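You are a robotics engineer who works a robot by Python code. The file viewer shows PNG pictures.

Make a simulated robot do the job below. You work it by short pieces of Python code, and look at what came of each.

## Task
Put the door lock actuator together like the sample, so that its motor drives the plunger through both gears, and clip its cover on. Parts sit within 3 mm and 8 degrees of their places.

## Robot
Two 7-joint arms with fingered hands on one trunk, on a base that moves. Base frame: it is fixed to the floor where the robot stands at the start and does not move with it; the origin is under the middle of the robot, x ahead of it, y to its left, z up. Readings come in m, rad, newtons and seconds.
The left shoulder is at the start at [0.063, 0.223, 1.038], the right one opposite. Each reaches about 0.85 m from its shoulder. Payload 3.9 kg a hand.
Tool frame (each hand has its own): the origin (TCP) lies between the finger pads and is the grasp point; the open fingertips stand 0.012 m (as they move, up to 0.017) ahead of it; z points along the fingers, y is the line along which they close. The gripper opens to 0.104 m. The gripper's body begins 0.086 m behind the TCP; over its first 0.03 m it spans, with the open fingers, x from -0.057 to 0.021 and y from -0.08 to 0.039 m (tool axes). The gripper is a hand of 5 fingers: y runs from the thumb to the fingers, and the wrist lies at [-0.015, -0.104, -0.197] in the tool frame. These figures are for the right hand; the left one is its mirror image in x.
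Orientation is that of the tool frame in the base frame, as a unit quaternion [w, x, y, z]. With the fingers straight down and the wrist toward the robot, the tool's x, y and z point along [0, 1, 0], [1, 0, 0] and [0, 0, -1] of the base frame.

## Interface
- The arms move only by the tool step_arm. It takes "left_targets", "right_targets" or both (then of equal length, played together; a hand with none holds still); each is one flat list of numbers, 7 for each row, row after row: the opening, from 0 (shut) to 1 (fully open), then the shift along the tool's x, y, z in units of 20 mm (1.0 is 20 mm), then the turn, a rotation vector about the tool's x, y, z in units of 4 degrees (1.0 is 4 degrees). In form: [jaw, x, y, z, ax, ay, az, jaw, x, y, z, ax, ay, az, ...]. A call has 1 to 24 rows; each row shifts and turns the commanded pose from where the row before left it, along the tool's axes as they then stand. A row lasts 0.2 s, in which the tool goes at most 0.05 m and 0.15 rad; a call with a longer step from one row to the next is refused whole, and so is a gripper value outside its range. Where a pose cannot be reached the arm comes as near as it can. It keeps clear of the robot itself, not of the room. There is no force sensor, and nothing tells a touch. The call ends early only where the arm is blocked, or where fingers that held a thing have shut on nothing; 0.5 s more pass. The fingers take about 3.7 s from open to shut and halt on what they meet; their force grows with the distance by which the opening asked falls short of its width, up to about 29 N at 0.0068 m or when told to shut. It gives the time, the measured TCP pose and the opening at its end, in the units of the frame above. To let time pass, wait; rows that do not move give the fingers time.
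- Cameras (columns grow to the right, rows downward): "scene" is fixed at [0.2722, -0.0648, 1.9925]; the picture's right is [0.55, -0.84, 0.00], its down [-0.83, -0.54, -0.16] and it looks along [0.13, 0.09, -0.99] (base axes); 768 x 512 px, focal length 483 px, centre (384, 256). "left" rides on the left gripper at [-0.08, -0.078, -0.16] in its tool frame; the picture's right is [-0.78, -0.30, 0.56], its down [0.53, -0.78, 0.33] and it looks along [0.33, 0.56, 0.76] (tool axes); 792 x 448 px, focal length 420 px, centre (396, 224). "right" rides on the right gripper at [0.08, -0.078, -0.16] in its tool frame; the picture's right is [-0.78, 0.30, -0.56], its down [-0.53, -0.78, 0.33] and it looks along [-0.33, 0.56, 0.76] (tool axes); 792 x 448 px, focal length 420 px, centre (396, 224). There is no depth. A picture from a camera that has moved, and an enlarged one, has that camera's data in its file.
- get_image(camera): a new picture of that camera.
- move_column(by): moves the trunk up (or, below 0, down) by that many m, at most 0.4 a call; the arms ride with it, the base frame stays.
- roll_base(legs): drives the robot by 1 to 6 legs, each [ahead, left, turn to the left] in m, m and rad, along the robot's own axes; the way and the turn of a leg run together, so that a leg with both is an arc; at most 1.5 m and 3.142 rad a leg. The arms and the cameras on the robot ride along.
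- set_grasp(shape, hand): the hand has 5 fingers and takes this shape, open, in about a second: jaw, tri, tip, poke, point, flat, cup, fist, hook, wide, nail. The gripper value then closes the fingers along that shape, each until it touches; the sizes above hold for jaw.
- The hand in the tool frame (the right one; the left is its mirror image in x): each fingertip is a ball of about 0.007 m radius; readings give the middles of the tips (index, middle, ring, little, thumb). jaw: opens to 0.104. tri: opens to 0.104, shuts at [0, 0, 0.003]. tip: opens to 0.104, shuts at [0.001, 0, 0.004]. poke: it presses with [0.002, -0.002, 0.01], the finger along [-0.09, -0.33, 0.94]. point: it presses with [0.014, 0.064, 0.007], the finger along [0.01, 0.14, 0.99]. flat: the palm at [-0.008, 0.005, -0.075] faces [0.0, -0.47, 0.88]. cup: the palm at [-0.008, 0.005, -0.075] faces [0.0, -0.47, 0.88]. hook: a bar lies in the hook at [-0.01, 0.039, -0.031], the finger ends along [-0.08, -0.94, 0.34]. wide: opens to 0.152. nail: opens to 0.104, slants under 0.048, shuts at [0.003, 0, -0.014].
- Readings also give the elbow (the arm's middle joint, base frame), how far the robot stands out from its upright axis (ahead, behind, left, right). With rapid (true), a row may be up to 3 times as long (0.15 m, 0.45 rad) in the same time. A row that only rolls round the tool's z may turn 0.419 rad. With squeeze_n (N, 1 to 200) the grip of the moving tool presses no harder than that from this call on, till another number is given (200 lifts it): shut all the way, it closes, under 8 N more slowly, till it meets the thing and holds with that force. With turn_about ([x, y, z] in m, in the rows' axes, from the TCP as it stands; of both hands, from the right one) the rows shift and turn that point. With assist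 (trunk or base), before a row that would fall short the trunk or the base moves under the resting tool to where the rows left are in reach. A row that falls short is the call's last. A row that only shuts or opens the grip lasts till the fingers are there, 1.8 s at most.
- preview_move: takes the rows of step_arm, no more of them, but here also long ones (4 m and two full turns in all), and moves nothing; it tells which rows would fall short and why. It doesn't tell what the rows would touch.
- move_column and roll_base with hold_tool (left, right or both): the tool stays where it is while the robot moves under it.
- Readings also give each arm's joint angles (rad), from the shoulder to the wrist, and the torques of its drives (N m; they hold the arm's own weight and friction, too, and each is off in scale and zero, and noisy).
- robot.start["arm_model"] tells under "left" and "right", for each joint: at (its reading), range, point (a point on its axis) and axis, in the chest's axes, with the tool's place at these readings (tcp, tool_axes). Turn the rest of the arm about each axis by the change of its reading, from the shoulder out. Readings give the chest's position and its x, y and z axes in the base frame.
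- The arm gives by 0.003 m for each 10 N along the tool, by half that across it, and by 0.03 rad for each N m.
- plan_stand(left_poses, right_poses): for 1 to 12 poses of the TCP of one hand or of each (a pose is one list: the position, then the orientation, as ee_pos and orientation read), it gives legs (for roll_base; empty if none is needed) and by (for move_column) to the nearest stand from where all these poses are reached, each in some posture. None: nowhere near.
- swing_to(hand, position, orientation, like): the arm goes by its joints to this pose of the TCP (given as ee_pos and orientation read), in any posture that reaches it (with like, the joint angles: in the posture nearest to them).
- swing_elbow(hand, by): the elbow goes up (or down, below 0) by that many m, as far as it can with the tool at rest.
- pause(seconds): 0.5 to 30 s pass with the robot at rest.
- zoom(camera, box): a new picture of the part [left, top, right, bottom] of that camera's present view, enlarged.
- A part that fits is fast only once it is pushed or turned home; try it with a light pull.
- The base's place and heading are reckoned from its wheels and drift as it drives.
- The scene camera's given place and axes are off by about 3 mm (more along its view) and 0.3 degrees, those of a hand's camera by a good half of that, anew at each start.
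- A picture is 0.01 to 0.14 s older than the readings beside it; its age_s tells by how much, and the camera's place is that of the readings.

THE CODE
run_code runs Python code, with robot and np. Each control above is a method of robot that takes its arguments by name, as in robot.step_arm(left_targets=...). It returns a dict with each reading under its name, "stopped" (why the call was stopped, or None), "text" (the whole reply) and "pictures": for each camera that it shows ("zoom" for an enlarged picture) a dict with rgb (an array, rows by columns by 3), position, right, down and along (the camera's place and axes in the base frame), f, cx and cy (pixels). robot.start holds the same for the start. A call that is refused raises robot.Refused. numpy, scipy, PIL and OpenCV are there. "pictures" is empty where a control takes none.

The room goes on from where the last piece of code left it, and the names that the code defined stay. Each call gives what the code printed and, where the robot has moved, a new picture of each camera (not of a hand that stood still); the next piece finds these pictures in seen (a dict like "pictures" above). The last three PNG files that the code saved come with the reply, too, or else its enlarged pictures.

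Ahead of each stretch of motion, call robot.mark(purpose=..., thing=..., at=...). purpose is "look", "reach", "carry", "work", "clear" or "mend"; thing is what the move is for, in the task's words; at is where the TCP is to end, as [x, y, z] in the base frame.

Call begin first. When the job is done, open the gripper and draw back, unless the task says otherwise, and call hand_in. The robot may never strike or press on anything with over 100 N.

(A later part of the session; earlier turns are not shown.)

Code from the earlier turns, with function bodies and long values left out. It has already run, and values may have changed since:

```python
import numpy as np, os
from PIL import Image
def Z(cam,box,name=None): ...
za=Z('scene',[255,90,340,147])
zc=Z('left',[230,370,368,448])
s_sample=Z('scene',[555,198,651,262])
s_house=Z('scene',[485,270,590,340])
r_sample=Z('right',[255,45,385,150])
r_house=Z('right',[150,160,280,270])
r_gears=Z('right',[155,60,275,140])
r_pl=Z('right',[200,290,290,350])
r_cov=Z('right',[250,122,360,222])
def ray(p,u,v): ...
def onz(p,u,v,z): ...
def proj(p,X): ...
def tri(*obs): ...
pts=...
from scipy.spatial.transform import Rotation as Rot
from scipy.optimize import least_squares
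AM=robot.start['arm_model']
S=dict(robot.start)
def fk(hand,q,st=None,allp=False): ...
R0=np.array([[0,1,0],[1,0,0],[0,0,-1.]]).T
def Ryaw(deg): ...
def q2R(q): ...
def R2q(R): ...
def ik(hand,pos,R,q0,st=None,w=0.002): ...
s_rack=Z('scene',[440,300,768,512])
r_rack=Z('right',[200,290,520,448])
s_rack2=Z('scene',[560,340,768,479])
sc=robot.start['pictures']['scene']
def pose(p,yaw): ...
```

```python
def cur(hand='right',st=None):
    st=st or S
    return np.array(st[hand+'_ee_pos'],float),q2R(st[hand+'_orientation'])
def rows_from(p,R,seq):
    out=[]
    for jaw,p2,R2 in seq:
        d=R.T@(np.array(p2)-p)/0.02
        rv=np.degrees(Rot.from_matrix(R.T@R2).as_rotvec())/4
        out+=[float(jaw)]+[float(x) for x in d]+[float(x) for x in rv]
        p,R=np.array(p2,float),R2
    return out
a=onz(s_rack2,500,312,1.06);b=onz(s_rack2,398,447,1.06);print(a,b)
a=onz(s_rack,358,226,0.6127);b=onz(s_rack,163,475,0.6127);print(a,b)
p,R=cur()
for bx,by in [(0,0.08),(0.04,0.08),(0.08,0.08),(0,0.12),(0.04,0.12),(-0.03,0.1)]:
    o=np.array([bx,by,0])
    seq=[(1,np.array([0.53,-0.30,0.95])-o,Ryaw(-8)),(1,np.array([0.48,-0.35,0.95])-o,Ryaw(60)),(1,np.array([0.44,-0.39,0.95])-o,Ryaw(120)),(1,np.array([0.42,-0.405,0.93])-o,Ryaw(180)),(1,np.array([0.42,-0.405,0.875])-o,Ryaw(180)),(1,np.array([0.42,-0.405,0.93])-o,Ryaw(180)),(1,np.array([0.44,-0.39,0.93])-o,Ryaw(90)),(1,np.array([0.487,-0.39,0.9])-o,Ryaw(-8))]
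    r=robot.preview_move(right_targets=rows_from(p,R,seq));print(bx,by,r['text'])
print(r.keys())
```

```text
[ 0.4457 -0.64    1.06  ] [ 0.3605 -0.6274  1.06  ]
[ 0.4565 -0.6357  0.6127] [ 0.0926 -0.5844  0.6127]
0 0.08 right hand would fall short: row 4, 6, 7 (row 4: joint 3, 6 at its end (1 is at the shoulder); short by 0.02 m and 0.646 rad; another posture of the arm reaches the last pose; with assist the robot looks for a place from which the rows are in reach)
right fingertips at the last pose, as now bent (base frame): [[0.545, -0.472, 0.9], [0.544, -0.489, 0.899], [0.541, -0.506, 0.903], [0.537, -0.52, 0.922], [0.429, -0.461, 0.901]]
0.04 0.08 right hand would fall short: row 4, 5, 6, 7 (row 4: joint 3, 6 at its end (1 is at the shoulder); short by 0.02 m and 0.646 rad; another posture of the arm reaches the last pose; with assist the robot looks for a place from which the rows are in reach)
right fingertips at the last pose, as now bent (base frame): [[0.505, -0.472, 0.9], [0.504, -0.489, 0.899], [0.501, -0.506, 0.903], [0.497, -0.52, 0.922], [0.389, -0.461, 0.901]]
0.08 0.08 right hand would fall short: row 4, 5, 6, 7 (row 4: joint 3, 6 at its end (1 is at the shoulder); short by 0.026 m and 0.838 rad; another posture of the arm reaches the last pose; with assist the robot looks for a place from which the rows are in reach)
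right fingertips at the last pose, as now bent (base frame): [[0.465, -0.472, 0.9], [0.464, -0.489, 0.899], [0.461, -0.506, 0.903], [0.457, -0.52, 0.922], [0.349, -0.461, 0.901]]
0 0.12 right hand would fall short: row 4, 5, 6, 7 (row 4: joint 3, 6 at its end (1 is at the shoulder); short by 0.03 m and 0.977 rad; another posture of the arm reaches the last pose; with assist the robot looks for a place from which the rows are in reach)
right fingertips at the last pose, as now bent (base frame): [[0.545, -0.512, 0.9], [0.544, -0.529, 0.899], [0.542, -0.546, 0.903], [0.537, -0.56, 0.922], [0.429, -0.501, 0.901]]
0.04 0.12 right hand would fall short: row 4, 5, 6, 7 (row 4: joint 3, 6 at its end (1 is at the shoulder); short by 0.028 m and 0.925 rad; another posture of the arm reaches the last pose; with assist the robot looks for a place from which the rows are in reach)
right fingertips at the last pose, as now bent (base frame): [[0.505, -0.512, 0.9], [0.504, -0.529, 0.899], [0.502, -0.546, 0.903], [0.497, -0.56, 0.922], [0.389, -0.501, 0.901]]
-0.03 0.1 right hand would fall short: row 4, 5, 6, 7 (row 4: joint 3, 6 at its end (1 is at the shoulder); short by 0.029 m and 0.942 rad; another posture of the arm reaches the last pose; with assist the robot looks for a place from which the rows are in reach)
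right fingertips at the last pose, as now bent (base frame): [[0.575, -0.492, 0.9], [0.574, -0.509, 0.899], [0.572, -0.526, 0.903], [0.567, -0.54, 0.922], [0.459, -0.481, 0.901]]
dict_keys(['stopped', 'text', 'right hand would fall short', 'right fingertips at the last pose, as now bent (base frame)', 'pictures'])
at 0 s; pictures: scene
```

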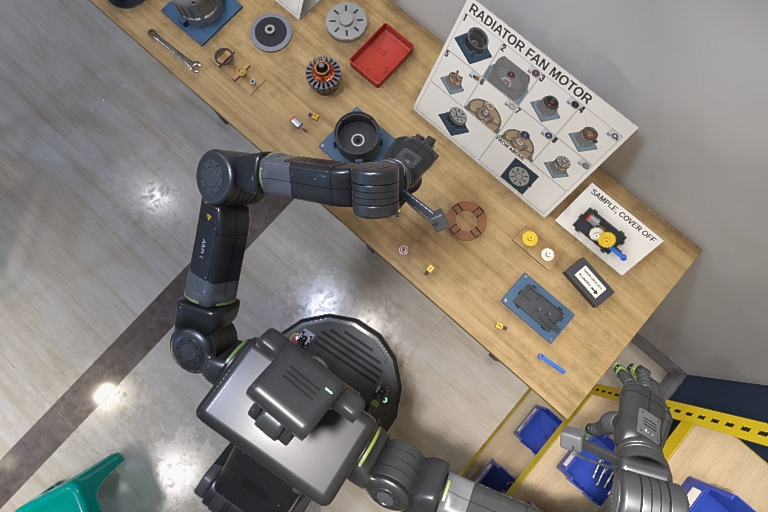

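```python
S0=dict(robot.start)
def stand(bx,by,hd=0,dz=0,pitch=10.7,dx=0):
    Rz=Rot.from_euler('z',hd,degrees=True).as_matrix()
    C=Rz@Rot.from_euler('y',pitch,degrees=True).as_matrix()
    return {'chest axes':C.T,'chest position':np.array([bx,by,0])+Rz@np.array([0.024+dx,0,1.0439+dz])}
def ikm(hand,pos,R,q0,st):
    rg=np.array(AM[hand]['range']);q0=np.clip(q0,rg[:,0]+1e-3,rg[:,1]-1e-3)
    def f(q):
        p,Rr=fk(hand,q,st)
        m=np.minimum(q-rg[:,0],rg[:,1]-q)
        return np.r_[p-pos,0.3*Rot.from_matrix(Rr@R.T).as_rotvec(),0.001*(q-q0),0.01*np.maximum(0,0.25-m)]
    r=least_squares(f,q0,bounds=(rg[:,0],rg[:,1]))
    q=r.x;return q,np.linalg.norm(r.fun[:6]),np.minimum(q-rg[:,0],rg[:,1]-q).min()
for args in [(0,0.08,0,0),(0,0.08,0,0.1),(0,0.08,0,0.2),(0.05,0.08,0,0.2),(0.05,0.1,-8,0.2),(0.05,0.1,-8,0.2,2,-0.05),(0.1,0.1,-8,0.2,2,-0.05),(0.1,0.08,-30,0.2,2,-0.05)]:
    st=stand(*args);print(args)
    for pos in ([0.42,-0.405,0.92],[0.42,-0.405,0.875]):
        q=np.array(S0['right_joint angles'])
        for y in [-8,30,60,90,120,150,180]:
            q,e,m=ikm('right',np.array(pos),Ryaw(y),q,st)
            if y in(-8,90,150,180):print('  ',pos[2],y,q.round(2),round(e,4),round(m,2),fk('right',q,st,allp=True)[2][3].round(2))
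```

```text
(0, 0.08, 0, 0)
   0.92 -8 [ 2.24  1.73 -1.73  2.    1.38 -1.3   0.42] 0.0 0.51 [ 0.03 -0.47  1.02]
   0.92 90 [ 2.19  1.37 -1.85  1.27  2.27 -1.76 -1.56] 0.0 0.25 [ 0.14 -0.46  1.07]
   0.92 150 [ 2.46  0.98 -2.54  1.13  2.36 -2.01 -2.64] 0.0003 0.0 [ 0.22 -0.41  1.15]
   0.92 180 [ 2.51  0.94 -2.56  1.32  2.14 -2.01 -3.  ] 0.0097 0.0 [ 0.22 -0.4   1.16]
   0.875 -8 [ 2.2   1.77 -1.83  2.03  1.31 -1.17  0.44] 0.0 0.48 [ 0.02 -0.47  1.01]
   0.875 90 [ 2.15  1.39 -1.94  1.3   2.28 -1.66 -1.63] 0.0 0.35 [ 0.14 -0.46  1.06]
   0.875 150 [ 2.3   1.05 -2.38  1.16  2.26 -1.96 -2.61] 0.0001 0.04 [ 0.22 -0.42  1.12]
   0.875 180 [ 2.32  1.01 -2.37  1.3   2.03 -2.01 -3.  ] 0.0002 0.0 [ 0.23 -0.41  1.13]
(0, 0.08, 0, 0.1)
   0.92 -8 [ 2.14  1.78 -1.96  2.03  1.21 -1.01  0.49] 0.0 0.48 [ 0.02 -0.47  1.11]
   0.92 90 [ 2.11  1.38 -2.08  1.31  2.32 -1.52 -1.73] 0.0 0.48 [ 0.14 -0.46  1.16]
   0.92 150 [ 2.17  1.06 -2.34  1.17  2.24 -1.86 -2.64] 0.0 0.15 [ 0.23 -0.42  1.19]
   0.92 180 [ 2.18  1.02 -2.33  1.3   1.99 -1.91 -2.99] 0.0002 0.01 [ 0.23 -0.41  1.2 ]
   0.875 -8 [ 2.09  1.77 -2.07  2.01  1.12 -0.86  0.55] 0.0 0.5 [ 0.02 -0.47  1.11]
   0.875 90 [ 2.06  1.35 -2.18  1.29  2.38 -1.41 -1.83] 0.0 0.39 [ 0.15 -0.46  1.15]
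   0.875 150 [ 2.05  1.05 -2.32  1.14  2.23 -1.77 -2.67] 0.0 0.23 [ 0.23 -0.42  1.18]
   0.875 180 [ 2.02  1.03 -2.23  1.28  1.94 -1.85 -2.99] 0.0001 0.01 [ 0.24 -0.41  1.17]
(0, 0.08, 0, 0.2)
   0.92 -8 [ 1.98  1.71 -2.17  1.96  0.98 -0.68  0.68] 0.0 0.39 [ 0.04 -0.47  1.22]
   0.92 90 [ 1.92  1.3  -2.23  1.23  2.46 -1.3  -1.95] 0.0 0.34 [ 0.17 -0.45  1.24]
   0.92 150 [ 1.88  1.02 -2.25  1.08  2.21 -1.69 -2.72] 0.0 0.28 [ 0.25 -0.41  1.25]
   0.92 180 [ 1.77  1.03 -2.01  1.22  1.83 -1.81 -2.99] 0.0001 0.01 [ 0.25 -0.41  1.23]
   0.875 -8 [ 1.82  1.62 -2.19  1.89  0.81 -0.53  0.88] 0.0 0.38 [ 0.06 -0.47  1.23]
   0.875 90 [ 1.69  1.26 -2.08  1.16  2.48 -1.25 -2.02] 0.0 0.38 [ 0.18 -0.45  1.22]
   0.875 150 [ 1.7   0.99 -2.14  1.    2.17 -1.64 -2.75] 0.0 0.25 [ 0.25 -0.41  1.22]
   0.875 180 [ 1.46  1.02 -1.66  1.15  1.66 -1.84 -3.  ] 0.0007 0.0 [ 0.24 -0.41  1.18]
(0.05, 0.08, 0, 0.2)
   0.92 -8 [ 2.22  1.95 -2.32  2.08  0.97 -0.8   0.5 ] 0.0 0.25 [ 0.02 -0.45  1.18]
   0.92 90 [ 2.07  1.47 -2.32  1.42  2.35 -1.29 -1.9 ] 0.0 0.25 [ 0.16 -0.47  1.24]
   0.92 150 [ 1.98  1.18 -2.32  1.33  2.14 -1.64 -2.64] 0.0 0.25 [ 0.25 -0.44  1.26]
   0.92 180 [ 1.83  1.19 -2.06  1.46  1.8  -1.78 -2.91] 0.0001 0.09 [ 0.25 -0.44  1.24]
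   0.875 -8 [ 1.98  1.82 -2.32  2.01  0.79 -0.57  0.76] 0.0 0.24 [ 0.05 -0.46  1.21]
   0.875 90 [ 1.89  1.4  -2.3   1.35  2.45 -1.18 -2.02] 0.0 0.27 [ 0.18 -0.46  1.23]
   0.875 150 [ 1.85  1.13 -2.32  1.26  2.17 -1.54 -2.7 ] 0.0 0.25 [ 0.27 -0.43  1.24]
   0.875 180 [ 1.58  1.16 -1.86  1.39  1.73 -1.74 -2.93] 0.0001 0.08 [ 0.26 -0.43  1.21]
(0.05, 0.1, -8, 0.2)
   0.92 -8 [ 1.86  1.62 -2.08  1.97  1.02 -0.63  0.63] 0.0 0.49 [ 0.04 -0.45  1.23]
   0.92 90 [ 1.74  1.24 -1.97  1.25  2.36 -1.36 -1.93] 0.0 0.5 [ 0.16 -0.45  1.23]
   0.92 150 [ 1.77  0.98 -2.03  1.13  2.07 -1.75 -2.69] 0.0 0.26 [ 0.24 -0.42  1.23]
   0.92 180 [ 1.77  0.96 -2.    1.28  1.8  -1.81 -3.  ] 0.0001 0.0 [ 0.24 -0.41  1.23]
   0.875 -8 [ 1.69  1.55 -2.07  1.9   0.85 -0.5   0.8 ] 0.0 0.5 [ 0.06 -0.46  1.23]
   0.875 90 [ 1.52  1.2  -1.8   1.17  2.33 -1.32 -1.98] 0.0 0.53 [ 0.17 -0.44  1.2 ]
   0.875 150 [ 1.6   0.95 -1.9   1.05  2.   -1.71 -2.72] 0.0 0.28 [ 0.25 -0.41  1.2 ]
   0.875 180 [ 1.47  0.95 -1.65  1.22  1.61 -1.86 -3.  ] 0.0017 0.0 [ 0.24 -0.41  1.18]
(0.05, 0.1, -8, 0.2, 2, -0.05)
   0.92 -8 [ 1.61  1.46 -1.98  1.81  1.08 -0.6   0.63] 0.0 0.58 [ 0.04 -0.45  1.24]
   0.92 90 [ 1.38  1.08 -1.67  0.98  2.27 -1.47 -1.94] 0.0 0.53 [ 0.16 -0.42  1.2 ]
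   0.92 150 [ 1.54  0.78 -2.02  0.78  2.11 -1.82 -2.82] 0.0001 0.18 [ 0.24 -0.37  1.22]
   0.92 180 [ 1.38  0.86 -1.59  1.1   1.58 -1.96 -3.  ] 0.0188 0.0 [ 0.22 -0.39  1.19]
   0.875 -8 [ 1.44  1.41 -1.94  1.74  0.95 -0.49  0.75] 0.0 0.62 [ 0.06 -0.45  1.22]
   0.875 90 [ 1.21  1.02 -1.5   0.89  2.2  -1.46 -1.99] 0.0 0.54 [ 0.17 -0.41  1.17]
   0.875 150 [ 1.37  0.74 -1.81  0.66  1.96 -1.81 -2.87] 0.0001 0.14 [ 0.25 -0.36  1.18]
   0.875 180 [ 1.32  0.83 -1.63  1.06  1.57 -1.86 -3.  ] 0.0246 0.0 [ 0.22 -0.38  1.18]
(0.1, 0.1, -8, 0.2, 2, -0.05)
   0.92 -8 [ 1.79  1.62 -2.17  1.94  1.03 -0.61  0.6 ] 0.0 0.4 [ 0.04 -0.45  1.23]
   0.92 90 [ 1.62  1.22 -2.04  1.21  2.4  -1.35 -1.97] 0.0 0.47 [ 0.17 -0.44  1.24]
   0.92 150 [ 1.63  0.97 -2.1   1.1   2.1  -1.73 -2.73] 0.0 0.28 [ 0.24 -0.41  1.24]
   0.92 180 [ 1.44  0.99 -1.72  1.26  1.66 -1.91 -3.  ] 0.001 0.0 [ 0.24 -0.41  1.21]
   0.875 -8 [ 1.6   1.54 -2.14  1.87  0.86 -0.47  0.79] 0.0 0.43 [ 0.06 -0.45  1.23]
   0.875 90 [ 1.38  1.19 -1.84  1.14  2.36 -1.32 -2.02] 0.0 0.51 [ 0.17 -0.43  1.21]
   0.875 150 [ 1.45  0.94 -1.94  1.02  2.02 -1.7  -2.75] 0.0 0.25 [ 0.25 -0.4   1.2 ]
   0.875 180 [ 1.29  0.96 -1.62  1.21  1.58 -1.86 -3.  ] 0.0061 0.0 [ 0.24 -0.4   1.18]
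(0.1, 0.08, -30, 0.2, 2, -0.05)
   0.92 -8 [ 1.39  1.02 -1.68  1.71  1.11 -0.71  0.51] 0.0 0.81 [ 0.03 -0.44  1.2 ]
   0.92 90 [ 1.3   0.57 -1.34  0.77  1.96 -1.66 -1.92] 0.0 0.35 [ 0.16 -0.39  1.16]
   0.92 150 [ 1.5   0.21 -2.07  0.42  2.12 -1.91 -2.98] 0.0004 0.02 [ 0.25 -0.32  1.2 ]
   0.92 180 [ 1.45  0.41 -1.69  1.    1.57 -1.95 -3.  ] 0.0342 0.0 [ 0.21 -0.37  1.19]
   0.875 -8 [ 1.28  0.98 -1.67  1.64  1.03 -0.63  0.53] 0.0 0.87 [ 0.03 -0.44  1.18]
   0.875 90 [ 1.23  0.5  -1.31  0.65  1.91 -1.63 -2.01] 0.0 0.38 [ 0.17 -0.38  1.14]
   0.875 150 [ 1.34  0.19 -1.6   0.32  1.64 -1.93 -3.  ] 0.006 0.0 [ 0.25 -0.31  1.16]
   0.875 180 [ 1.4   0.39 -1.75  0.97  1.57 -1.85 -3.  ] 0.0399 0.0 [ 0.21 -0.36  1.18]
at 0 s; pictures: none, as the robot has not moved
```

```python
s_ring=Z('scene',[385,190,520,280])
l_ring=Z('left',[560,170,740,310])
r_ring=Z('right',[0,0,132,75])
```

```text
at 0 s; pictures: 034_zoom.png, 035_zoom.png, 036_zoom.png
```

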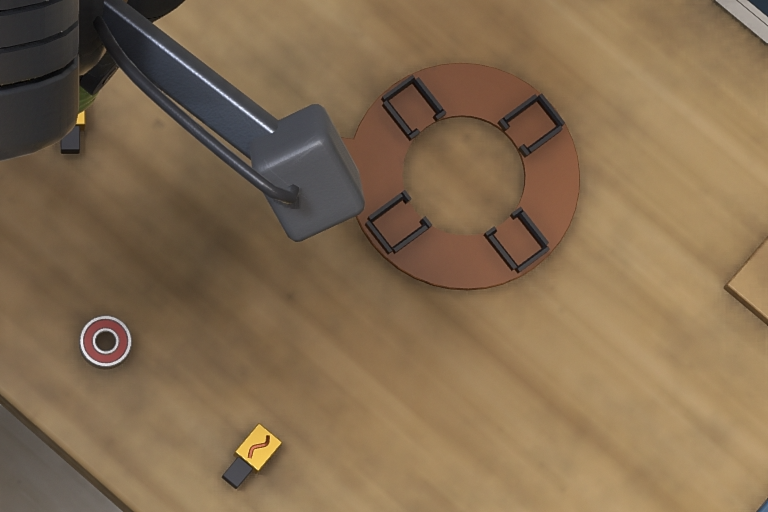

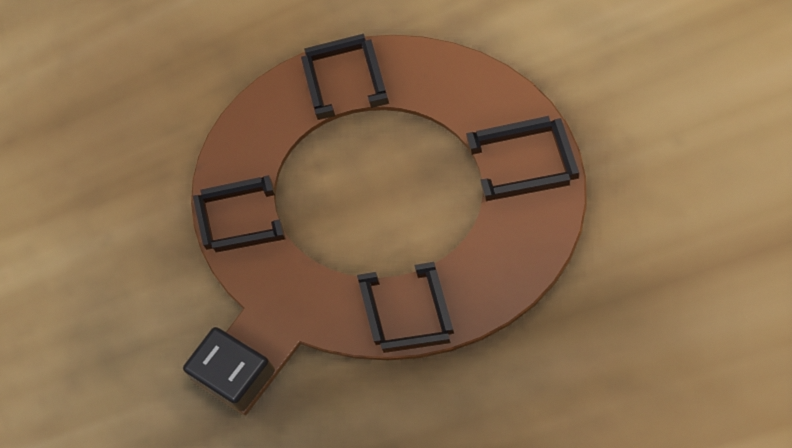

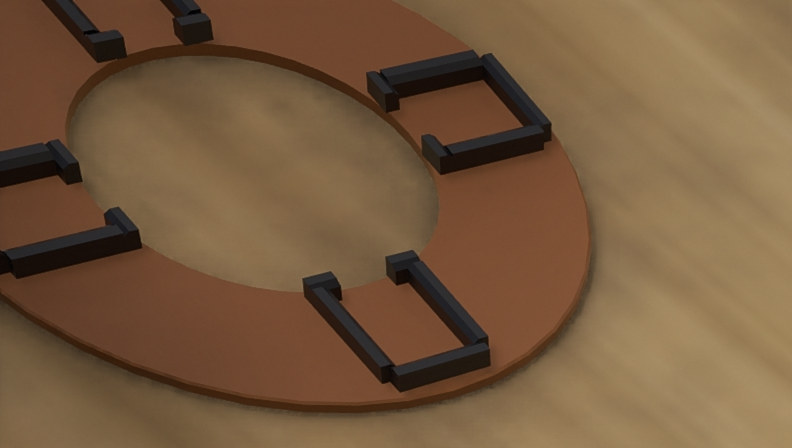

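```python
l_small=Z('left',[615,348,792,448])
r_samA=Z('right',[250,45,382,120])
r_samB=Z('right',[270,75,402,150])
```

```text
at 0 s; pictures: 037_zoom.png, 038_zoom.png, 039_zoom.png
```

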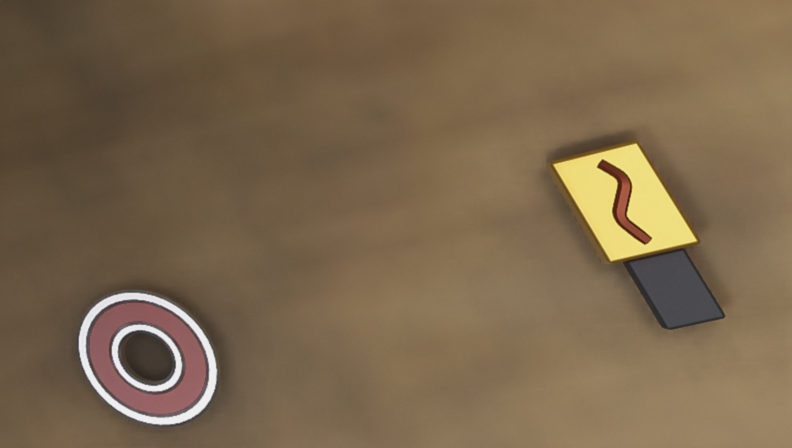

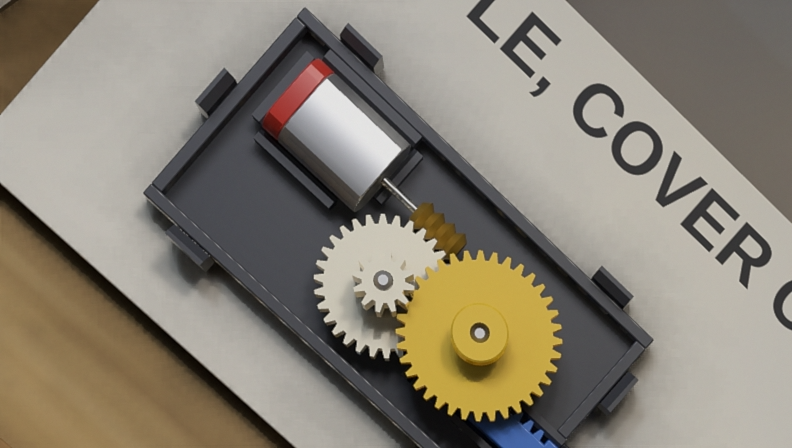

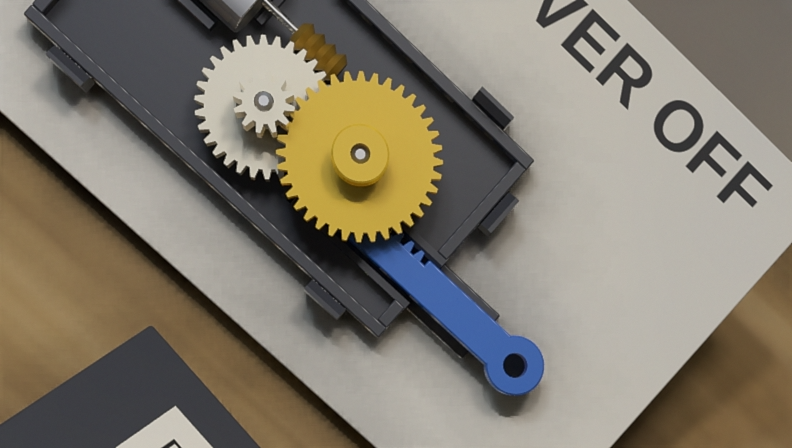

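```python
pts.update({
'bearing':[(s_ring,105.5,341),(l_small,147.5,358)],
'br1':[(s_ring,260.5,424),(l_small,552,164)],
'br2':[(s_ring,282,442),(l_small,637,143)],
'br3':[(za,530,207),(zc,377,147)],
'br4':[(za,556,268),(zc,341,233)],
'sFL':[(s_sample,281,77),(r_samA,305,8)],
'sNL':[(s_sample,137,216),(r_samA,144,192)],
'sFR':[(s_sample,575,322),(r_samA,653,341)],
'sNR':[(s_sample,427,453),(r_samB,379,337)],
'sP1':[(s_sample,332,302.5),(r_samA,383,280)],
'sP2':[(s_sample,412.5,346),(r_samA,480,332.5)],
'sEye':[(s_sample,548,482.5),(r_samB,515,364.5)],
'sShaft':[(s_sample,341,209),(r_samA,384,181)],
})
del pts['br3'],pts['br4']
def camname(p):
    return 'scene' if p['position'][2]>1.9 else ('right' if p['position'][1]<-0.2 else 'left')
def corr(p,e):
    R=Rot.from_rotvec(e[3:]).as_matrix();q=dict(p)
    q['position']=np.array(p['position'])+e[:3]
    for k in('right','down','along'):q[k]=R@np.array(p[k])
    return q
names=list(pts);X0=np.array([tri(*pts[k])[0] for k in names])
lev=[['boltNL','boltFR','boltFL','boltNR'],['hNL','hFL','hFR','hNR'],['covFL','covNL','covFR','covNR','labFL','labNR'],['brdNL','brdFR'],['pleye','plcorner']]
ci={'scene':0,'right':1,'left':2}
def res(x):
    E=x[:18].reshape(3,6);X=x[18:].reshape(-1,3);r=[]
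    for k,Xi in zip(names,X):
        for p,u,v in pts[k]:
            r+=list((proj(corr(p,E[ci[camname(p)]]),Xi)-[u,v])/1.2)
    for g in lev:
        z=np.array([X[names.index(k),2] for k in g]);r+=list((z-z.mean())/0.0002)
    r+=list(E[0]/[.003,.003,.005,.005,.005,.005])+list(E[1]/([.002]*3+[.003]*3))+list(E[2]/([.002]*3+[.003]*3))
    return np.array(r)
sol=least_squares(res,np.r_[np.zeros(18),X0.ravel()],loss='soft_l1',x_scale=0.001)
E0=sol.x[:18].reshape(3,6);print(E0,sol.cost)
W=dict(zip(names,sol.x[18:].reshape(-1,3)))
for k in names:print(k,W[k],[ (proj(corr(p,E0[ci[camname(p)]]),W[k])-[u,v]).round(1) for p,u,v in pts[k]])
cov=np.linalg.inv(sol.jac.T@sol.jac);print(np.sqrt(np.diag(cov))[:24].reshape(-1,6))
```

```text
[[-0.0001  0.0013  0.0015  0.0023 -0.0006  0.0025]
 [ 0.0009 -0.0001 -0.0013 -0.0001 -0.0002 -0.001 ]
 [-0.0008 -0.0004  0.0009 -0.0009  0.0015 -0.0002]] 13.99585341918062
pin1top [ 0.509  -0.3276  0.8963] [array([ 0.3, -0.1]), array([-0.2,  0.1])]
pin2top [ 0.5115 -0.3514  0.8964] [array([ 0.1, -0. ]), array([-0.1,  0. ])]
boltNL [ 0.4888 -0.2569  0.8703] [array([-0. ,  0.2]), array([ 0. , -0.2])]
boltFR [ 0.5426 -0.4001  0.8704] [array([-0.1, -0.1]), array([0.1, 0.1])]
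boltFL [ 0.5621 -0.2677  0.8703] [array([-0.2,  0.1]), array([ 0.2, -0.1])]
boltNR [ 0.4694 -0.3895  0.8704] [array([-0.2, -0.2]), array([0.3, 0.3])]
hNL [ 0.4959 -0.2728  0.877 ] [array([ 0.5, -0.9]), array([-0.4,  0.7])]
hFL [ 0.5507 -0.2805  0.877 ] [array([ 0.3, -0.5]), array([-0.3,  0.5])]
hFR [ 0.5352 -0.3851  0.877 ] [array([0.4, 0.2]), array([-0.4, -0.1])]
hNR [ 0.4817 -0.3772  0.877 ] [array([-0.5,  2.2]), array([ 0.4, -1.8])]
yel [ 0.6411 -0.2279  0.8923] [array([-0.3,  0.8]), array([-0.6,  0.6]), array([-0.5, -1.1])]
wht [ 0.6333 -0.2832  0.8878] [array([ 0.2, -0. ]), array([-0.2,  0. ])]
brdNL [ 0.6207 -0.1981  0.8676] [array([ 1.2, -1.6]), array([ 0.3, -0.7]), array([0.6, 2. ])]
brdFR [ 0.6537 -0.3133  0.8676] [array([-0.5, -0.3]), array([0.3, 0.3])]
pleye [ 0.4246 -0.3918  0.8687] [array([-0.2, -0. ]), array([0.1, 0. ])]
plcorner [ 0.4273 -0.4549  0.8687] [array([0.2, 0.1]), array([-0.1, -0. ])]
covFL [ 0.6714 -0.3538  0.8852] [array([-0. ,  0.2]), array([ 0.1, -0.3])]
covNL [ 0.6185 -0.3375  0.8852] [array([-0.2, -0.1]), array([0.2, 0.1])]
covFR [ 0.6399 -0.4538  0.8852] [array([ 0.2, -0.4]), array([-0.4,  0.5])]
covNR [ 0.5868 -0.4372  0.8852] [array([-0.8,  1.3]), array([ 1.1, -2.8])]
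covNLb [ 0.6186 -0.3369  0.862 ] [array([-0.,  0.]), array([ 0., -0.])]
labFL [ 0.6563 -0.3674  0.8853] [array([ 0.3, -0.5]), array([-0.4,  0.7])]
labNR [ 0.6032 -0.424   0.8852] [array([ 0.3, -0. ]), array([-0.4,  0. ])]
shaft [0.5785 0.3873 0.8677] [array([ 0. , -0.1]), array([0., 0.])]
bearing [0.4585 0.0054 0.8679] [array([0.7, 0.8]), array([-0.4,  0.1])]
br1 [ 0.4636 -0.0663  0.8722] [array([-1.2, -0.1]), array([ 0.2, -0.3])]
br2 [ 0.4621 -0.078   0.8739] [array([-0.1, -0. ]), array([ 0., -0.])]
sFL [ 0.765  -0.2996  0.9227] [array([-1.2, -0.1]), array([0.9, 0. ])]
sNL [ 0.7217 -0.2932  0.8881] [array([ 1., -0.]), array([-0.7,  0. ])]
sFR [ 0.7482 -0.4041  0.9237] [array([0.4, 0.1]), array([-0.4, -0.1])]
sNR [ 0.7066 -0.3982  0.8879] [array([-0.3, -0.1]), array([0.3, 0. ])]
sP1 [ 0.719  -0.3462  0.9151] [array([-0.1, -0. ]), array([0.1, 0. ])]
sP2 [ 0.7178 -0.3697  0.9218] [array([0.1, 0. ]), array([-0.1, -0. ])]
sEye [ 0.7125 -0.427   0.902 ] [array([0.2, 0.1]), array([-0.2, -0. ])]
sShaft [ 0.7438 -0.3346  0.9157] [array([-1.3, -0.1]), array([1., 0.])]
[[0.0026 0.0029 0.0043 0.0027 0.0025 0.0021]
 [0.0018 0.0017 0.0019 0.0025 0.0025 0.0022]
 [0.0018 0.0017 0.0019 0.0029 0.0032 0.0022]
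 [0.0021 0.0019 0.0039 0.0022 0.002  0.0039]]
at 0 s; pictures: none, as the robot has not moved
```

```python
import cv2
def C0(p): return corr(p,E0[ci[camname(p)]])
def frame(NL,FL,FR,NR):
    o=(NL+FR)/2;u=(FR-FL);u/=np.linalg.norm(u);v=(FL-NL);v-=u*(u@v);v/=np.linalg.norm(v)
    return o,np.array([u,v,np.cross(u,v)]).T
Ho,HR=frame(*[W[k] for k in['hNL','hFL','hFR','hNR']]);So,SR=frame(*[W[k] for k in['sNL','sFL','sFR','sNR']])
print(Ho,HR,np.degrees(np.arctan2(HR[1,1],HR[0,1])))
for k in['hNL','hFL','hFR','hNR','pin1top','pin2top','boltNL','boltFR','boltFL','boltNR']:print(k,(HR.T@(W[k]-Ho)*1000).round(1))
for k in names:
    if k[0]=='s' and k!='shaft':print(k,(SR.T@(W[k]-So)*1000).round(1))
def rect(p,o,R,ur,vr,w=0,s=8,grid=5,gain=1.0,name=None):
    us=np.arange(ur[0],ur[1],1/s);vs=np.arange(vr[1],vr[0],-1/s)
    U,V=np.meshgrid(us,vs);X=o+(np.stack([U,V,np.full_like(U,w)],-1).reshape(-1,3)/1000)@R.T
    uv=proj(p,X).reshape(U.shape+(2,)).astype(np.float32)
    im=cv2.remap(np.ascontiguousarray(p['rgb']),uv[...,0]-.5,uv[...,1]-.5,cv2.INTER_CUBIC)
    im=(255*(im/255.)**(1/gain)).astype(np.uint8)
    if grid:
        ov=im.copy()
        for u in range(int(np.ceil(ur[0]/grid))*grid,int(ur[1])+1,grid):
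            x=int(round((u-ur[0])*s));cv2.line(ov,(x,0),(x,im.shape[0]),(0,255,0),1)
        for v in range(int(np.ceil(vr[0]/grid))*grid,int(vr[1])+1,grid):
            y=int(round((vr[1]-v)*s));cv2.line(ov,(0,y),(im.shape[1],y),(0,255,0),1)
        im=cv2.addWeighted(im,.75,ov,.25,0)
        for u in range(int(np.ceil(ur[0]/grid))*grid,int(ur[1])+1,grid):cv2.putText(im,str(u),(int((u-ur[0])*s)+1,11),0,.36,(255,255,0),1,cv2.LINE_AA)
        for v in range(int(np.ceil(vr[0]/grid))*grid,int(vr[1])+1,grid):cv2.putText(im,str(v),(1,int((vr[1]-v)*s)-2),0,.36,(255,255,0),1,cv2.LINE_AA)
    if name:Image.fromarray(im).save(name)
    return im
rect(C0(r_sample),So,SR,(-62,90),(-36,36),0,gain=1.5,name='a.png')
rect(C0(s_house),Ho,HR,(-62,90),(-36,36),-5,gain=1.5,name='b.png')
rect(C0(r_house),Ho,HR,(-62,90),(-36,36),-5,gain=1.5,name='c.png');
```

```text
[ 0.5155 -0.329   0.877 ] [[-0.1471  0.9891  0.    ]
 [-0.9891 -0.1471 -0.0002]
 [-0.0002 -0.      1.    ]] -8.4574529003895
hNL [-52.7 -27.7   0. ]
hFL [-53.1  27.7   0. ]
hFR [52.7 27.7  0. ]
hNR [ 52.7 -26.4  -0. ]
pin1top [-0.4 -6.6 19.3]
pin2top [22.8 -0.7 19.4]
boltNL [-67.3 -37.1  -6.7]
boltFR [66.4 37.2 -6.6]
boltFL [-67.4  37.1  -6.7]
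boltNR [ 66.6 -36.7  -6.6]
sFL [-53.   27.9  -0. ]
sNL [-52.8 -27.9  -0. ]
sFR [52.8 27.9 -0. ]
sNR [ 53.2 -27.3  -2.1]
sP1 [ 0.2 -6.9 17.2]
sP2 [23.6 -0.9 20.7]
sEye [ 80.9 -10.4   2.4]
sShaft [-15.2  11.3   3.7]
at 0 s; pictures: a.png, b.png, c.png
```

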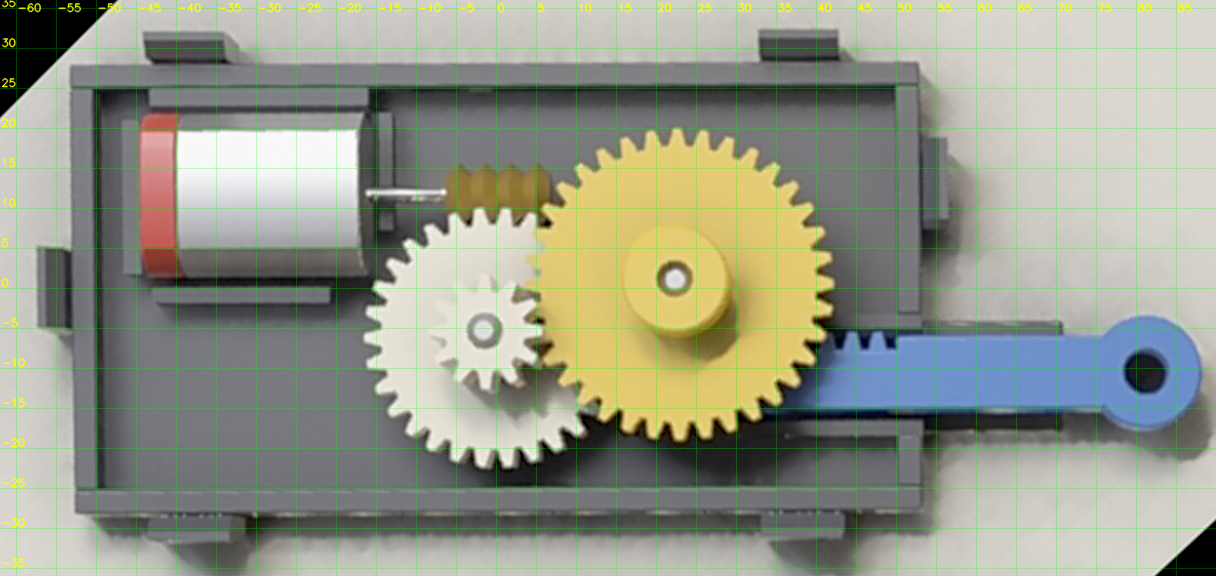

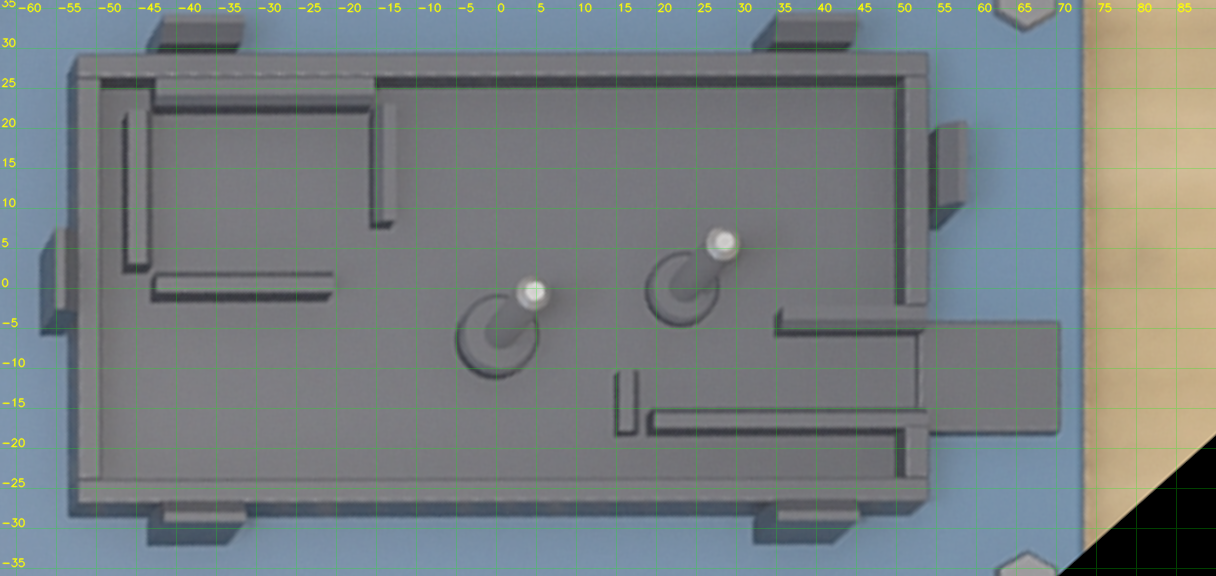

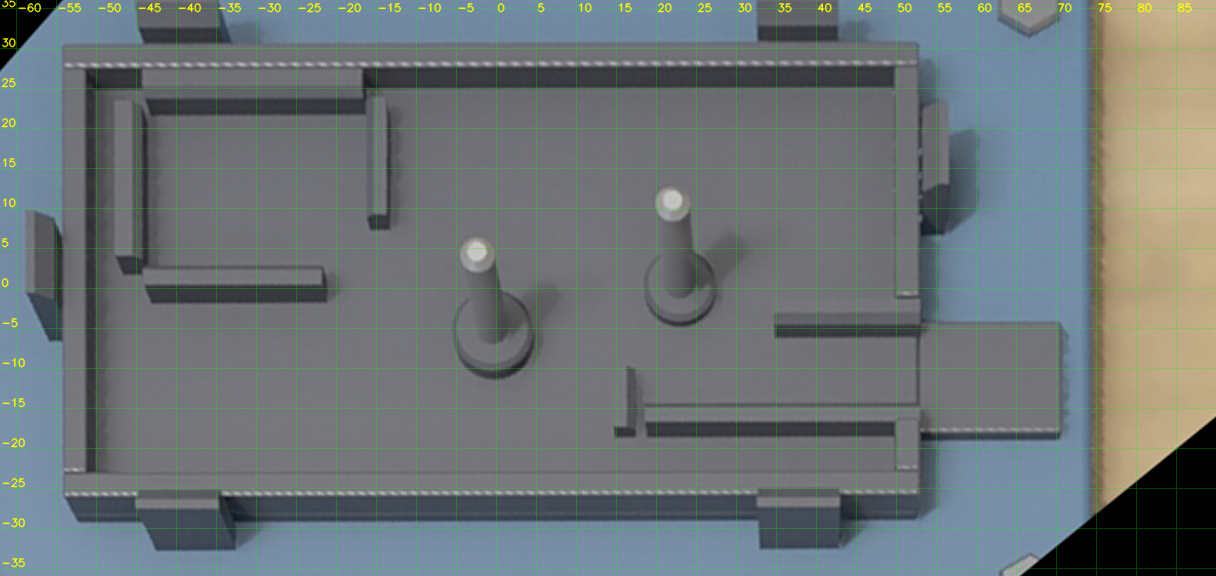

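```python
def hgt(p,top,bot,ztop):
    X=onz(p,*top,ztop)
    r=least_squares(lambda z:proj(p,[X[0],X[1],z[0]])-np.array(bot),[ztop])
    return round((ztop-r.x[0])*1000,1),r.fun.round(1)
print('plunger',hgt(C0(r_pl),(238,178),(227,189),0.8687))
print('cover',hgt(C0(r_cov),(222,121),(195,157),0.8852),hgt(C0(r_cov),(472,402),(444,428),0.8852))
print('board',hgt(C0(r_gears),(82,141),(80,158),0.8676))
I3=np.array([[0,-1,0],[1,0,0],[0,0,1.]]).T
rect(C0(r_pl),W['pleye'],I3,(-15,75),(-20,15),0,s=13,name='a.png')
a=rect(C0(za),W['shaft'],I3,(-40,30),(-25,50),0,s=8)
b=rect(C0(zc),W['shaft'],I3,(-40,30),(-25,50),0,s=8)
Image.fromarray(np.hstack([a,b])).save('b.png')
a=rect(C0(r_gears),W['yel'],I3,(-25,80),(-45,20),0,s=11,name='c.png')
for args in [(0.1,0.3,0,0.18,2,-0.05),(0.1,0.4,0,0.18,2,-0.05),(0.1,0.4,0,0.18),(0.1,0.3,15,0.18,2,-0.05),(0.1,0.2,30,0.18,2,-0.05),(0.1,0.08,45,0.18,2,-0.05)]:
    st=stand(*args);print(args)
    q=np.array(S0['right_joint angles'])
    for z in (1.1,0.98,0.875):
        q,e,m=ikm('right',np.array([0.58,0.395,z]),Ryaw(-12),q,st)
        print('  ',z,q.round(2),round(e,4),round(m,2),fk('right',q,st,allp=True)[2][3].round(2))
```

```text
plunger (np.float64(7.6), array([-1.6, -2.3]))
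cover (np.float64(23.1), array([1.6, 1.1])) (np.float64(20.7), array([-1.3, -1.5]))
board (np.float64(6.1), array([-1.6, -0.3]))
(0.1, 0.3, 0, 0.18, 2, -0.05)
   1.1 [ 1.83 -0.01 -1.59  1.49  1.15 -1.64  1.68] 0.0 0.36 [0.43 0.1  1.3 ]
   0.98 [ 1.64 -0.02 -1.75  1.5   0.98 -1.52  1.8 ] 0.0 0.38 [0.44 0.11 1.23]
   0.875 [ 1.46 -0.06 -1.89  1.4   0.83 -1.39  1.88] 0.0 0.34 [0.43 0.12 1.17]
(0.1, 0.4, 0, 0.18, 2, -0.05)
   1.1 [ 1.8   0.29 -1.56  1.76  1.12 -1.66  1.64] 0.0 0.35 [0.43 0.1  1.29]
   0.98 [ 1.61  0.29 -1.72  1.78  0.9  -1.53  1.76] 0.0 0.47 [0.43 0.11 1.22]
   0.875 [ 1.43  0.25 -1.84  1.68  0.71 -1.41  1.84] 0.0 0.6 [0.43 0.12 1.16]
(0.1, 0.4, 0, 0.18)
   1.1 [ 1.96  0.31 -1.52  1.93  1.16 -1.76  1.77] 0.0 0.25 [0.47 0.1  1.28]
   0.98 [ 1.76  0.3  -1.71  1.95  0.91 -1.64  1.89] 0.0 0.37 [0.48 0.1  1.22]
   0.875 [ 1.59  0.26 -1.86  1.85  0.7  -1.52  1.96] 0.0 0.49 [0.48 0.11 1.16]
(0.1, 0.3, 15, 0.18, 2, -0.05)
   1.1 [ 1.83  0.29 -1.61  1.71  1.17 -1.76  1.84] 0.0 0.25 [0.49 0.1  1.29]
   0.98 [ 1.64  0.27 -1.75  1.73  0.98 -1.63  1.96] 0.0 0.38 [0.5  0.1  1.23]
   0.875 [ 1.47  0.23 -1.88  1.63  0.8  -1.5   2.03] 0.0 0.5 [0.49 0.12 1.17]
(0.1, 0.2, 30, 0.18, 2, -0.05)
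   1.1 [ 1.91  0.29 -1.73  1.6   1.27 -1.76  1.97] 0.0 0.25 [0.52 0.1  1.32]
   0.98 [ 1.71  0.27 -1.86  1.61  1.1  -1.63  2.11] 0.0 0.38 [0.53 0.11 1.25]
   0.875 [ 1.53  0.22 -1.96  1.51  0.96 -1.5   2.18] 0.0 0.5 [0.53 0.13 1.19]
(0.1, 0.08, 45, 0.18, 2, -0.05)
   1.1 [ 1.91  0.26 -1.82  1.34  1.32 -1.76  1.99] 0.0 0.24 [0.53 0.1  1.32]
   0.98 [ 1.73  0.25 -1.91  1.35  1.2  -1.62  2.12] 0.0 0.38 [0.54 0.12 1.26]
   0.875 [ 1.54  0.19 -1.99  1.24  1.09 -1.49  2.19] 0.0 0.52 [0.53 0.13 1.2 ]
at 0 s; pictures: a.png, b.png, c.png
```

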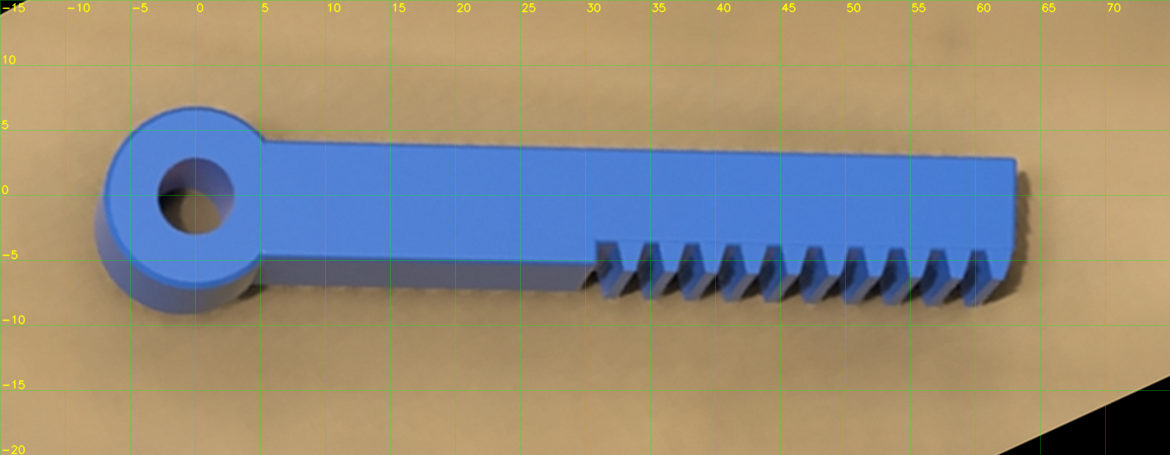

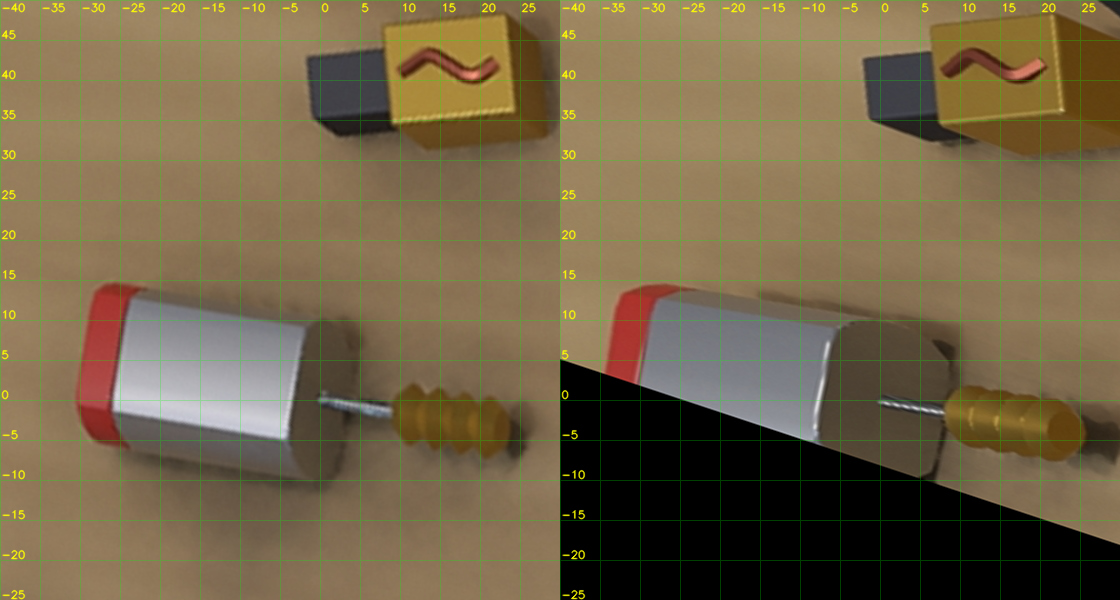

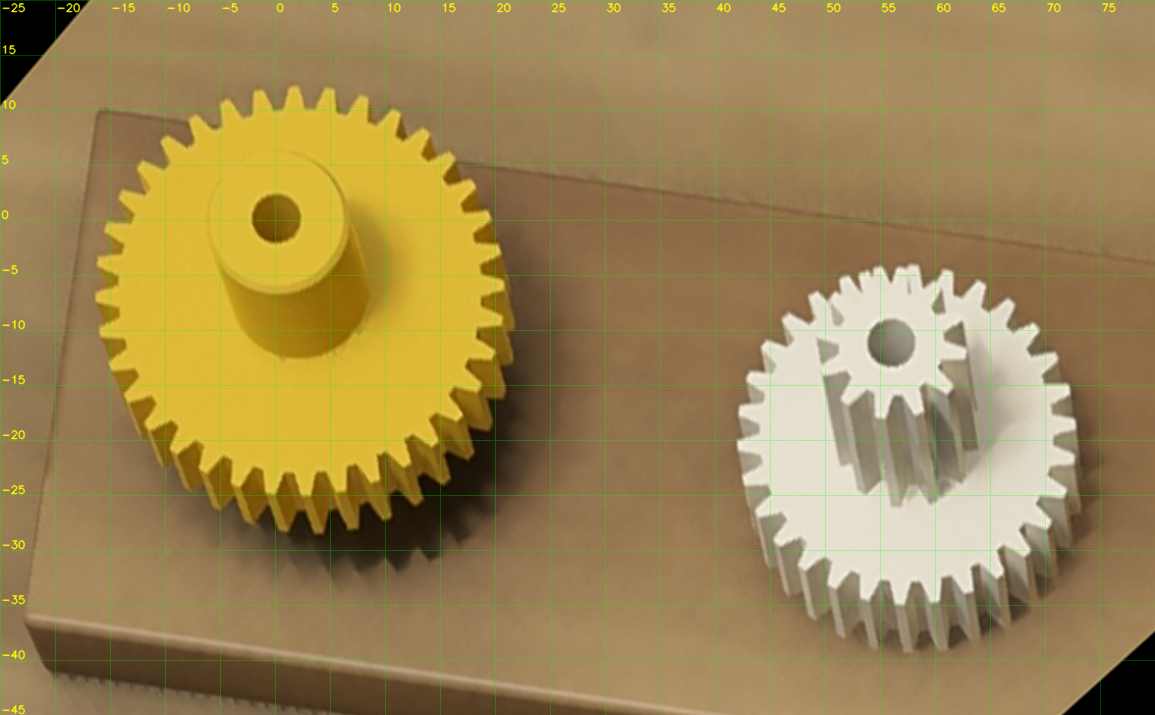

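```python
def upd(r):
    for k,v in r.items():
        if k not in('pictures','text'):S[k]=v
    return r
def show(r=None):
    p,R=cur()
    e=Rot.from_matrix(R@R0.T).as_euler('ZYX',degrees=True)
    print('t',S['t'],'stopped',S.get('stopped'),'tcp',p,'ypr',e.round(2),'w',S['right_width'])
    print('  tips',S['right_fingertips']);print('  q',S['right_joint angles'],'elbow',S['right_elbow'],'tau',S['right_joint torques'])
robot.mark(purpose='reach',thing='motor',at=[0.580,0.397,0.876])
r=upd(robot.roll_base(legs=[[0.08,0.36,0.0]]));print(r['text'])
if not r['stopped']:
    r=upd(robot.move_column(by=0.18,hold_tool='right'));print(r['text'])
    r=upd(robot.set_grasp(shape='tip',hand='right'));print(r['text'])
```

```text
t: 2.5
left_ee_pos: [0.6193, 0.4011, 1.1262]
left_orientation: [-0.002, 0.707, 0.707, 0.0]
left_width: 0.1035
left_shape: jaw
left_fingertips: [[-0.0058, 0.0578, 0.0033], [0.0112, 0.0591, 0.0043], [0.0279, 0.0602, 0.0002], [0.0424, 0.057, -0.0191], [0.0003, -0.0591, 0.0018]]
left_joint angles: [2.178, 0.325, -1.22, 1.47, -1.817, 1.82, -2.066]
left_joint torques: [13.95, 0.07, 5.74, -2.06, -0.91, -0.28, -0.11]
left_elbow: [0.4287, 0.6695, 1.1762]
right_ee_pos: [0.4566, -0.0614, 1.1893]
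right_orientation: [-0.002, 0.707, 0.708, 0.001]
right_width: 0.1035
right_shape: jaw
right_fingertips: [[0.0059, 0.0581, 0.0027], [-0.0113, 0.0589, 0.0052], [-0.0283, 0.0587, 0.0001], [-0.0428, 0.0574, -0.0193], [0.0002, -0.0594, 0.0018]]
right_joint angles: [2.557, 1.246, -1.269, 1.649, 1.663, -2.012, 0.433]
right_joint torques: [6.53, -9.86, 3.48, -1.68, -0.31, 0.87, -0.02]
right_elbow: [0.2231, -0.1702, 1.1307]
trunk travel left (down, up): [-0.164, 0.228]
robot x, y, heading: [0.0841, 0.3599, -0.001]
stands out: [0.614, 0.428, 0.381, 0.597]
chest position: [0.1066, 0.3552, 1.044]
chest axes: [[0.9827, 0.0004, -0.1853], [0.0003, 1.0, 0.0034], [0.1853, -0.0034, 0.9827]]
t: 5.8
left_ee_pos: [0.6194, 0.4034, 1.3043]
left_orientation: [0.0, 0.707, 0.708, 0.0]
left_width: 0.1035
left_shape: jaw
left_fingertips: [[-0.0058, 0.0578, 0.0033], [0.0112, 0.0591, 0.0043], [0.0279, 0.0602, 0.0002], [0.0424, 0.057, -0.0191], [0.0003, -0.0591, 0.0018]]
left_joint angles: [2.044, 0.298, -1.388, 1.304, -1.777, 1.646, -2.161]
left_joint torques: [16.37, 0.2, 5.93, -1.93, -0.76, -0.23, -0.05]
left_elbow: [0.3803, 0.6584, 1.3745]
right_ee_pos: [0.4571, -0.0578, 1.1887]
right_orientation: [-0.002, 0.707, 0.708, 0.0]
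right_width: 0.1035
right_shape: jaw
right_fingertips: [[0.0059, 0.0581, 0.0027], [-0.0113, 0.0589, 0.0052], [-0.0283, 0.0587, 0.0001], [-0.0428, 0.0574, -0.0193], [0.0002, -0.0594, 0.0018]]
right_joint angles: [2.231, 1.559, -1.676, 2.032, 1.527, -1.484, 0.475]
right_joint torques: [6.86, -8.25, 6.29, -1.72, -0.33, 0.66, -0.07]
right_elbow: [0.1144, -0.1894, 1.2446]
trunk travel left (down, up): [-0.344, 0.048]
robot x, y, heading: [0.0841, 0.3601, -0.001]
stands out: [0.614, 0.339, 0.371, 0.617]
chest position: [0.0547, 0.3562, 1.2299]
chest axes: [[0.9999, -0.0001, -0.01], [0.0001, 1.0, 0.0018], [0.01, -0.0018, 0.9999]]
t: 6.7
left_ee_pos: [0.6205, 0.4028, 1.3049]
left_orientation: [0.001, 0.707, 0.708, 0.001]
left_width: 0.1035
left_shape: jaw
left_fingertips: [[-0.0058, 0.0578, 0.0033], [0.0112, 0.0591, 0.0043], [0.0279, 0.0602, 0.0002], [0.0424, 0.057, -0.0191], [0.0003, -0.0591, 0.0018]]
left_joint angles: [2.046, 0.298, -1.386, 1.302, -1.775, 1.646, -2.162]
left_joint torques: [15.78, 0.58, 5.84, -1.24, -0.77, -0.25, 0.0]
left_elbow: [0.3765, 0.6585, 1.3752]
right_ee_pos: [0.4573, -0.0581, 1.189]
right_orientation: [-0.001, 0.707, 0.708, 0.001]
right_width: 0.098
right_shape: tip
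right_fingertips: [[-0.0001, 0.0579, 0.002], [-0.0097, -0.0039, -0.0432], [-0.025, -0.0086, -0.0508], [-0.0369, -0.0092, -0.055], [0.0002, -0.0594, 0.0018]]
right_joint angles: [2.232, 1.557, -1.674, 2.03, 1.529, -1.485, 0.475]
right_joint torques: [6.63, -8.37, 5.85, -1.44, -0.4, 0.7, -0.07]
right_elbow: [0.1144, -0.1894, 1.2446]
trunk travel left (down, up): [-0.344, 0.048]
robot x, y, heading: [0.0841, 0.3601, -0.001]
stands out: [0.614, 0.339, 0.371, 0.617]
chest position: [0.0547, 0.3561, 1.2298]
chest axes: [[0.9999, -0.0001, -0.01], [0.0001, 1.0, 0.0018], [0.01, -0.0018, 0.9999]]
at 7 s; pictures: scene, right, left
```

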